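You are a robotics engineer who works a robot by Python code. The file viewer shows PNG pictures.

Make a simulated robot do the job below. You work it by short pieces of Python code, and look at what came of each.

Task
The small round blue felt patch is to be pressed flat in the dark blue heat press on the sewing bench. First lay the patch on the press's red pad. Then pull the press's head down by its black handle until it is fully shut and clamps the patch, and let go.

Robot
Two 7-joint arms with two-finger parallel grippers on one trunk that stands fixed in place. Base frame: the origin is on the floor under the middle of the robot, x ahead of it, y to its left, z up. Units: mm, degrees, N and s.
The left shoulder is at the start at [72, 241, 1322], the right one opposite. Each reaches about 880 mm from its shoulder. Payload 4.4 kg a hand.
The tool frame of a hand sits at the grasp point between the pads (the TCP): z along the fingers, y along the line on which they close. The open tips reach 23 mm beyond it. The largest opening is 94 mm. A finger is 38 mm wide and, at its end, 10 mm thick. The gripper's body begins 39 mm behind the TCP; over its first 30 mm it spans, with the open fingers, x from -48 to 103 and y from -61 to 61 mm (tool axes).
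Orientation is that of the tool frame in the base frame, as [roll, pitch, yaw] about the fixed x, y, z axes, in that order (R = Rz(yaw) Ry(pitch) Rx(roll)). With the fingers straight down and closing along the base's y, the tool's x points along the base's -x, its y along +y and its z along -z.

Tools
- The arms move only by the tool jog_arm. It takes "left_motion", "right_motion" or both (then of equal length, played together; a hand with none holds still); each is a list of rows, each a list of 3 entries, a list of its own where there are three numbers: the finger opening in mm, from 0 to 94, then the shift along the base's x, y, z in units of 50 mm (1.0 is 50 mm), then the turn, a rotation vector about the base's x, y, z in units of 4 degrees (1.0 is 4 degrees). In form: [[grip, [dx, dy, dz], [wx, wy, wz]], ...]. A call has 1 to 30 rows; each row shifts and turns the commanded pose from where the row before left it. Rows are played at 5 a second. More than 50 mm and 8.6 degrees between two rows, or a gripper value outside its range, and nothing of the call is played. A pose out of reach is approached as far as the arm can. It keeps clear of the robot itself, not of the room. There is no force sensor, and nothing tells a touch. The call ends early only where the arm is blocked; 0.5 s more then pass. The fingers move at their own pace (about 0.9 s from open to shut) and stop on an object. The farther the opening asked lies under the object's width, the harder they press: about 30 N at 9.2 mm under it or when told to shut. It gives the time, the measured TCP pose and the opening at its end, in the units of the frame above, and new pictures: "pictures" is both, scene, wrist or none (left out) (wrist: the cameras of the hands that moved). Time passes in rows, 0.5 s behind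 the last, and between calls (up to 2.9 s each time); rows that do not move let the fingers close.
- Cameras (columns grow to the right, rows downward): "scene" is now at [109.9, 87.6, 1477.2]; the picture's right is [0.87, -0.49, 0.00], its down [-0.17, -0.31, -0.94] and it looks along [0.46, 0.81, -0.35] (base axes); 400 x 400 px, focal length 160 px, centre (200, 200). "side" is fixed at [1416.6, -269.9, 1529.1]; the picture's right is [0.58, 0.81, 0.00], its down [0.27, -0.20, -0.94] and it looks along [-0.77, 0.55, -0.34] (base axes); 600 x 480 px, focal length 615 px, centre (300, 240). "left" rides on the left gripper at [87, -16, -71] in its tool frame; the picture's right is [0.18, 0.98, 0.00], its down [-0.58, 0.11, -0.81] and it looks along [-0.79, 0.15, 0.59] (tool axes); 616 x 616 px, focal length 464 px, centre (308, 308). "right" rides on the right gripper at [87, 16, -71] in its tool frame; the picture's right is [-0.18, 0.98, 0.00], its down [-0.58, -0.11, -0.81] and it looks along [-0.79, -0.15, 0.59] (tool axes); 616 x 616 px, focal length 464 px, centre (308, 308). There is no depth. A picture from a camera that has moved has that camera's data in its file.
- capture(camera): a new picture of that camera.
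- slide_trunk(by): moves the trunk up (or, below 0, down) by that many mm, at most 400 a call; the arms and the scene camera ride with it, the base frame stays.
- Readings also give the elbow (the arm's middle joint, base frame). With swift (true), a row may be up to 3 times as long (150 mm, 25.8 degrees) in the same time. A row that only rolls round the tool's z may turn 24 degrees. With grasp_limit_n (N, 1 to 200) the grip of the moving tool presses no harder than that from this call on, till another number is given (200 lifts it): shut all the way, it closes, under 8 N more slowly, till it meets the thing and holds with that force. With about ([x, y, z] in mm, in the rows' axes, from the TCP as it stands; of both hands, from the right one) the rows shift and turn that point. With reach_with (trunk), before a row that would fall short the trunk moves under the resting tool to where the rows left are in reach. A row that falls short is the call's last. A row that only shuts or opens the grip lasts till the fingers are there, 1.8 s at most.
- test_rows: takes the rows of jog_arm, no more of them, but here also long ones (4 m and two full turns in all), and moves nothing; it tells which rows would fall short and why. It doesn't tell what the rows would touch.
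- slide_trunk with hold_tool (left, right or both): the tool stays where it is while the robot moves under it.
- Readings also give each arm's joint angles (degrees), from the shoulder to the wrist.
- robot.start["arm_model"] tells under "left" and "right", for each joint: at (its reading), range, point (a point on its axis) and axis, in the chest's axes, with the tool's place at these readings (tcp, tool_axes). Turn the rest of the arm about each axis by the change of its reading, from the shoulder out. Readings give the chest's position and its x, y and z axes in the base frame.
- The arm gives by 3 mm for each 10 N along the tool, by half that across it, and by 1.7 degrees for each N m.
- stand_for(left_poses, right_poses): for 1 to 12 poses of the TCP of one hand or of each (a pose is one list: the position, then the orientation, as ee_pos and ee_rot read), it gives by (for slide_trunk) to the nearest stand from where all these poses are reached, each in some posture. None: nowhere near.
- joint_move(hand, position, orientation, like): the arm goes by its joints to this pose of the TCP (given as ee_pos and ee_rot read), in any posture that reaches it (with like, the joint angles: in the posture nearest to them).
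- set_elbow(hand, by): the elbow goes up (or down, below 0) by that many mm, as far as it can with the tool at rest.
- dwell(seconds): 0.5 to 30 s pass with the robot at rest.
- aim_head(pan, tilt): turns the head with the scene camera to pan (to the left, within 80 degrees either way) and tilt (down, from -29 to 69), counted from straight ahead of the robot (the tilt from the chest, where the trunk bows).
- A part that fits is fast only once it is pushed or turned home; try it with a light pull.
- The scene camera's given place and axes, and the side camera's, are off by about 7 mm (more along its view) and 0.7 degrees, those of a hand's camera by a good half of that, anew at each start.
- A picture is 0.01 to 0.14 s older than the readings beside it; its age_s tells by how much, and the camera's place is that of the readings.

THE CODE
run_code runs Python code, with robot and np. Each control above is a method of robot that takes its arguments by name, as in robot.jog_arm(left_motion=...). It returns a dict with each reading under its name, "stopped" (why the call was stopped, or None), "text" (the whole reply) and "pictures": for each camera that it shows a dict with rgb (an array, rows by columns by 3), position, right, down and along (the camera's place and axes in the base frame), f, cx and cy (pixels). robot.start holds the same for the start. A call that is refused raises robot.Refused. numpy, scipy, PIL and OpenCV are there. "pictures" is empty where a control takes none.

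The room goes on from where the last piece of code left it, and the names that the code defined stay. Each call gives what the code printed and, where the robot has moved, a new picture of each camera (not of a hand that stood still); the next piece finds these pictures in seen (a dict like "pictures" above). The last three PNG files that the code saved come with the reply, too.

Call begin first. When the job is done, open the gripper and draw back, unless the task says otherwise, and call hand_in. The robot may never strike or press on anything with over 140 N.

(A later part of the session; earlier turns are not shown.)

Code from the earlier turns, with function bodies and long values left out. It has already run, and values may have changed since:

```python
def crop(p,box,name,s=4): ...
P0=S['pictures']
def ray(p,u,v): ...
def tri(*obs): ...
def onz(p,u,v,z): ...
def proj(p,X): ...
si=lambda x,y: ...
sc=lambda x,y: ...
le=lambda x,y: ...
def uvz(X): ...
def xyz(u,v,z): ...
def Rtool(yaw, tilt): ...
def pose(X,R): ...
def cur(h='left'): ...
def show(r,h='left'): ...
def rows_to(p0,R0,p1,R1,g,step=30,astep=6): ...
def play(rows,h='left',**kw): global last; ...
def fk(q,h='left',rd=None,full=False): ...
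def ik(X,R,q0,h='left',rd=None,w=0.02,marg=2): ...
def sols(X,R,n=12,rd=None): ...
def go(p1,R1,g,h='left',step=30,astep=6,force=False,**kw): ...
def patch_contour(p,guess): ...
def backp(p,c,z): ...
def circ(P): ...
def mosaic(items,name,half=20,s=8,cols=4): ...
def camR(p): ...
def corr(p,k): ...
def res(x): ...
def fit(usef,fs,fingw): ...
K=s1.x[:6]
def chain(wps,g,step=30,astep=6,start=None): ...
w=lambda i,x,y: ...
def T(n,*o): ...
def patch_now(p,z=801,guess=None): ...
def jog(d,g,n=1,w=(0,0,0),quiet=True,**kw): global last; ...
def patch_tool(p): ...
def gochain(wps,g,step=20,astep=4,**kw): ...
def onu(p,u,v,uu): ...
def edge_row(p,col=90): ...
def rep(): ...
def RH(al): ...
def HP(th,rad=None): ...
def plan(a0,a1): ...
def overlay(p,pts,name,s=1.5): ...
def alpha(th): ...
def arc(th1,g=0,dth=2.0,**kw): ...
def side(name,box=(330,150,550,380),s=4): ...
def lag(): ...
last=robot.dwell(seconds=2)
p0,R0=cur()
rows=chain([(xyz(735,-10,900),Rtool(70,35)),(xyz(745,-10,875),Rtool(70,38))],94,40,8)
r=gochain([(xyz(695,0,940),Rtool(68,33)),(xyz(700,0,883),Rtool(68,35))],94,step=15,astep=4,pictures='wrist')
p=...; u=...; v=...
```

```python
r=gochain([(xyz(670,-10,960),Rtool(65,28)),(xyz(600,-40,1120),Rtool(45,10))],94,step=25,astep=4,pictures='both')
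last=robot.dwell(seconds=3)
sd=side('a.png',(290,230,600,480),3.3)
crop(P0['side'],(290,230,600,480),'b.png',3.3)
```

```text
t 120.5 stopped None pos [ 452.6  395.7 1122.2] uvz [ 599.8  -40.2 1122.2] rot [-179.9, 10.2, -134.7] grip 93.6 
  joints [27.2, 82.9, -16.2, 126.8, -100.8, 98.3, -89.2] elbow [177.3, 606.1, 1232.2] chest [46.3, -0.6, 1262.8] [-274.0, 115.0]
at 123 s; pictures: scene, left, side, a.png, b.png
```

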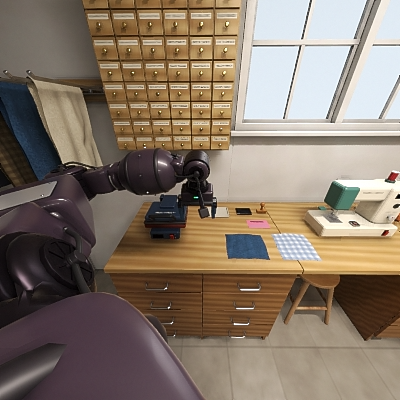

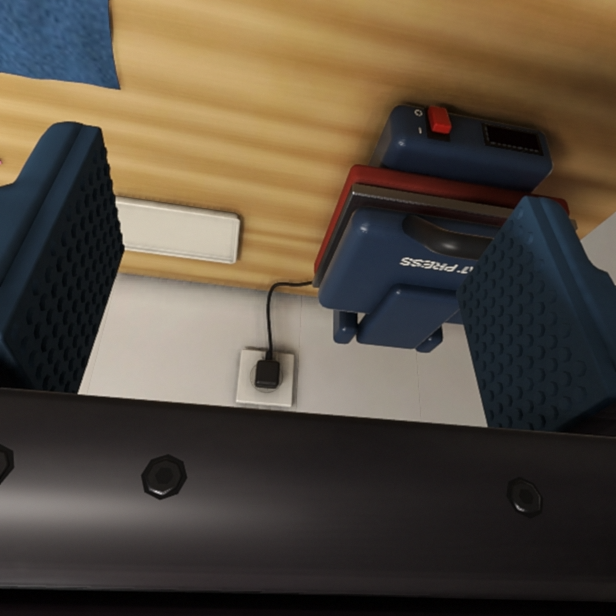

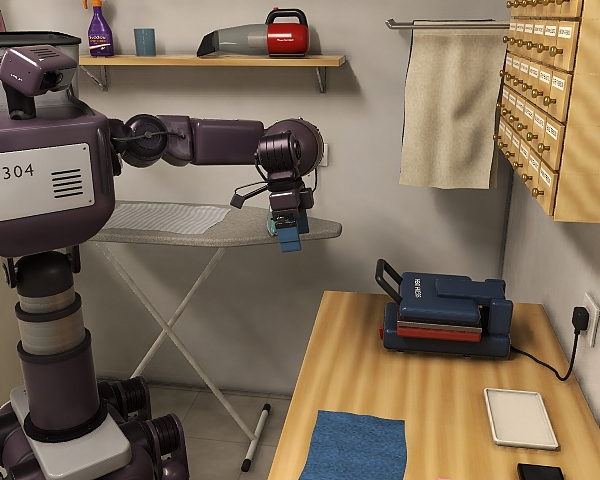

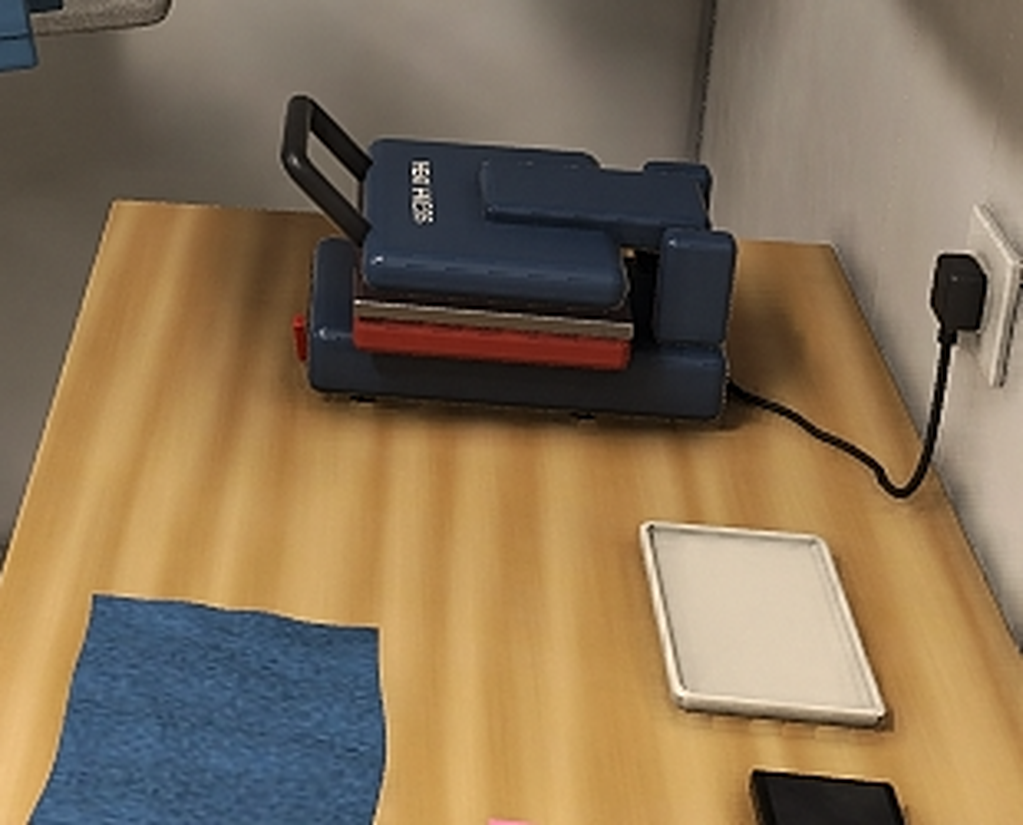

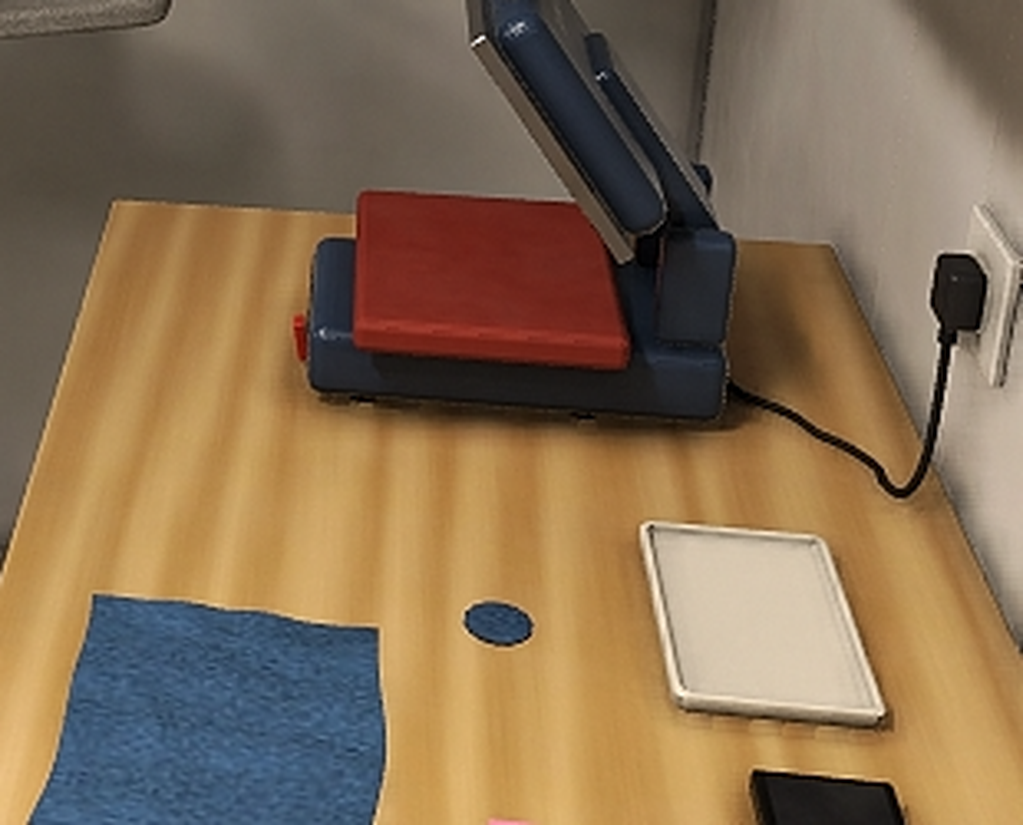

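Request:
hand_in()

```text
Handed in.
```

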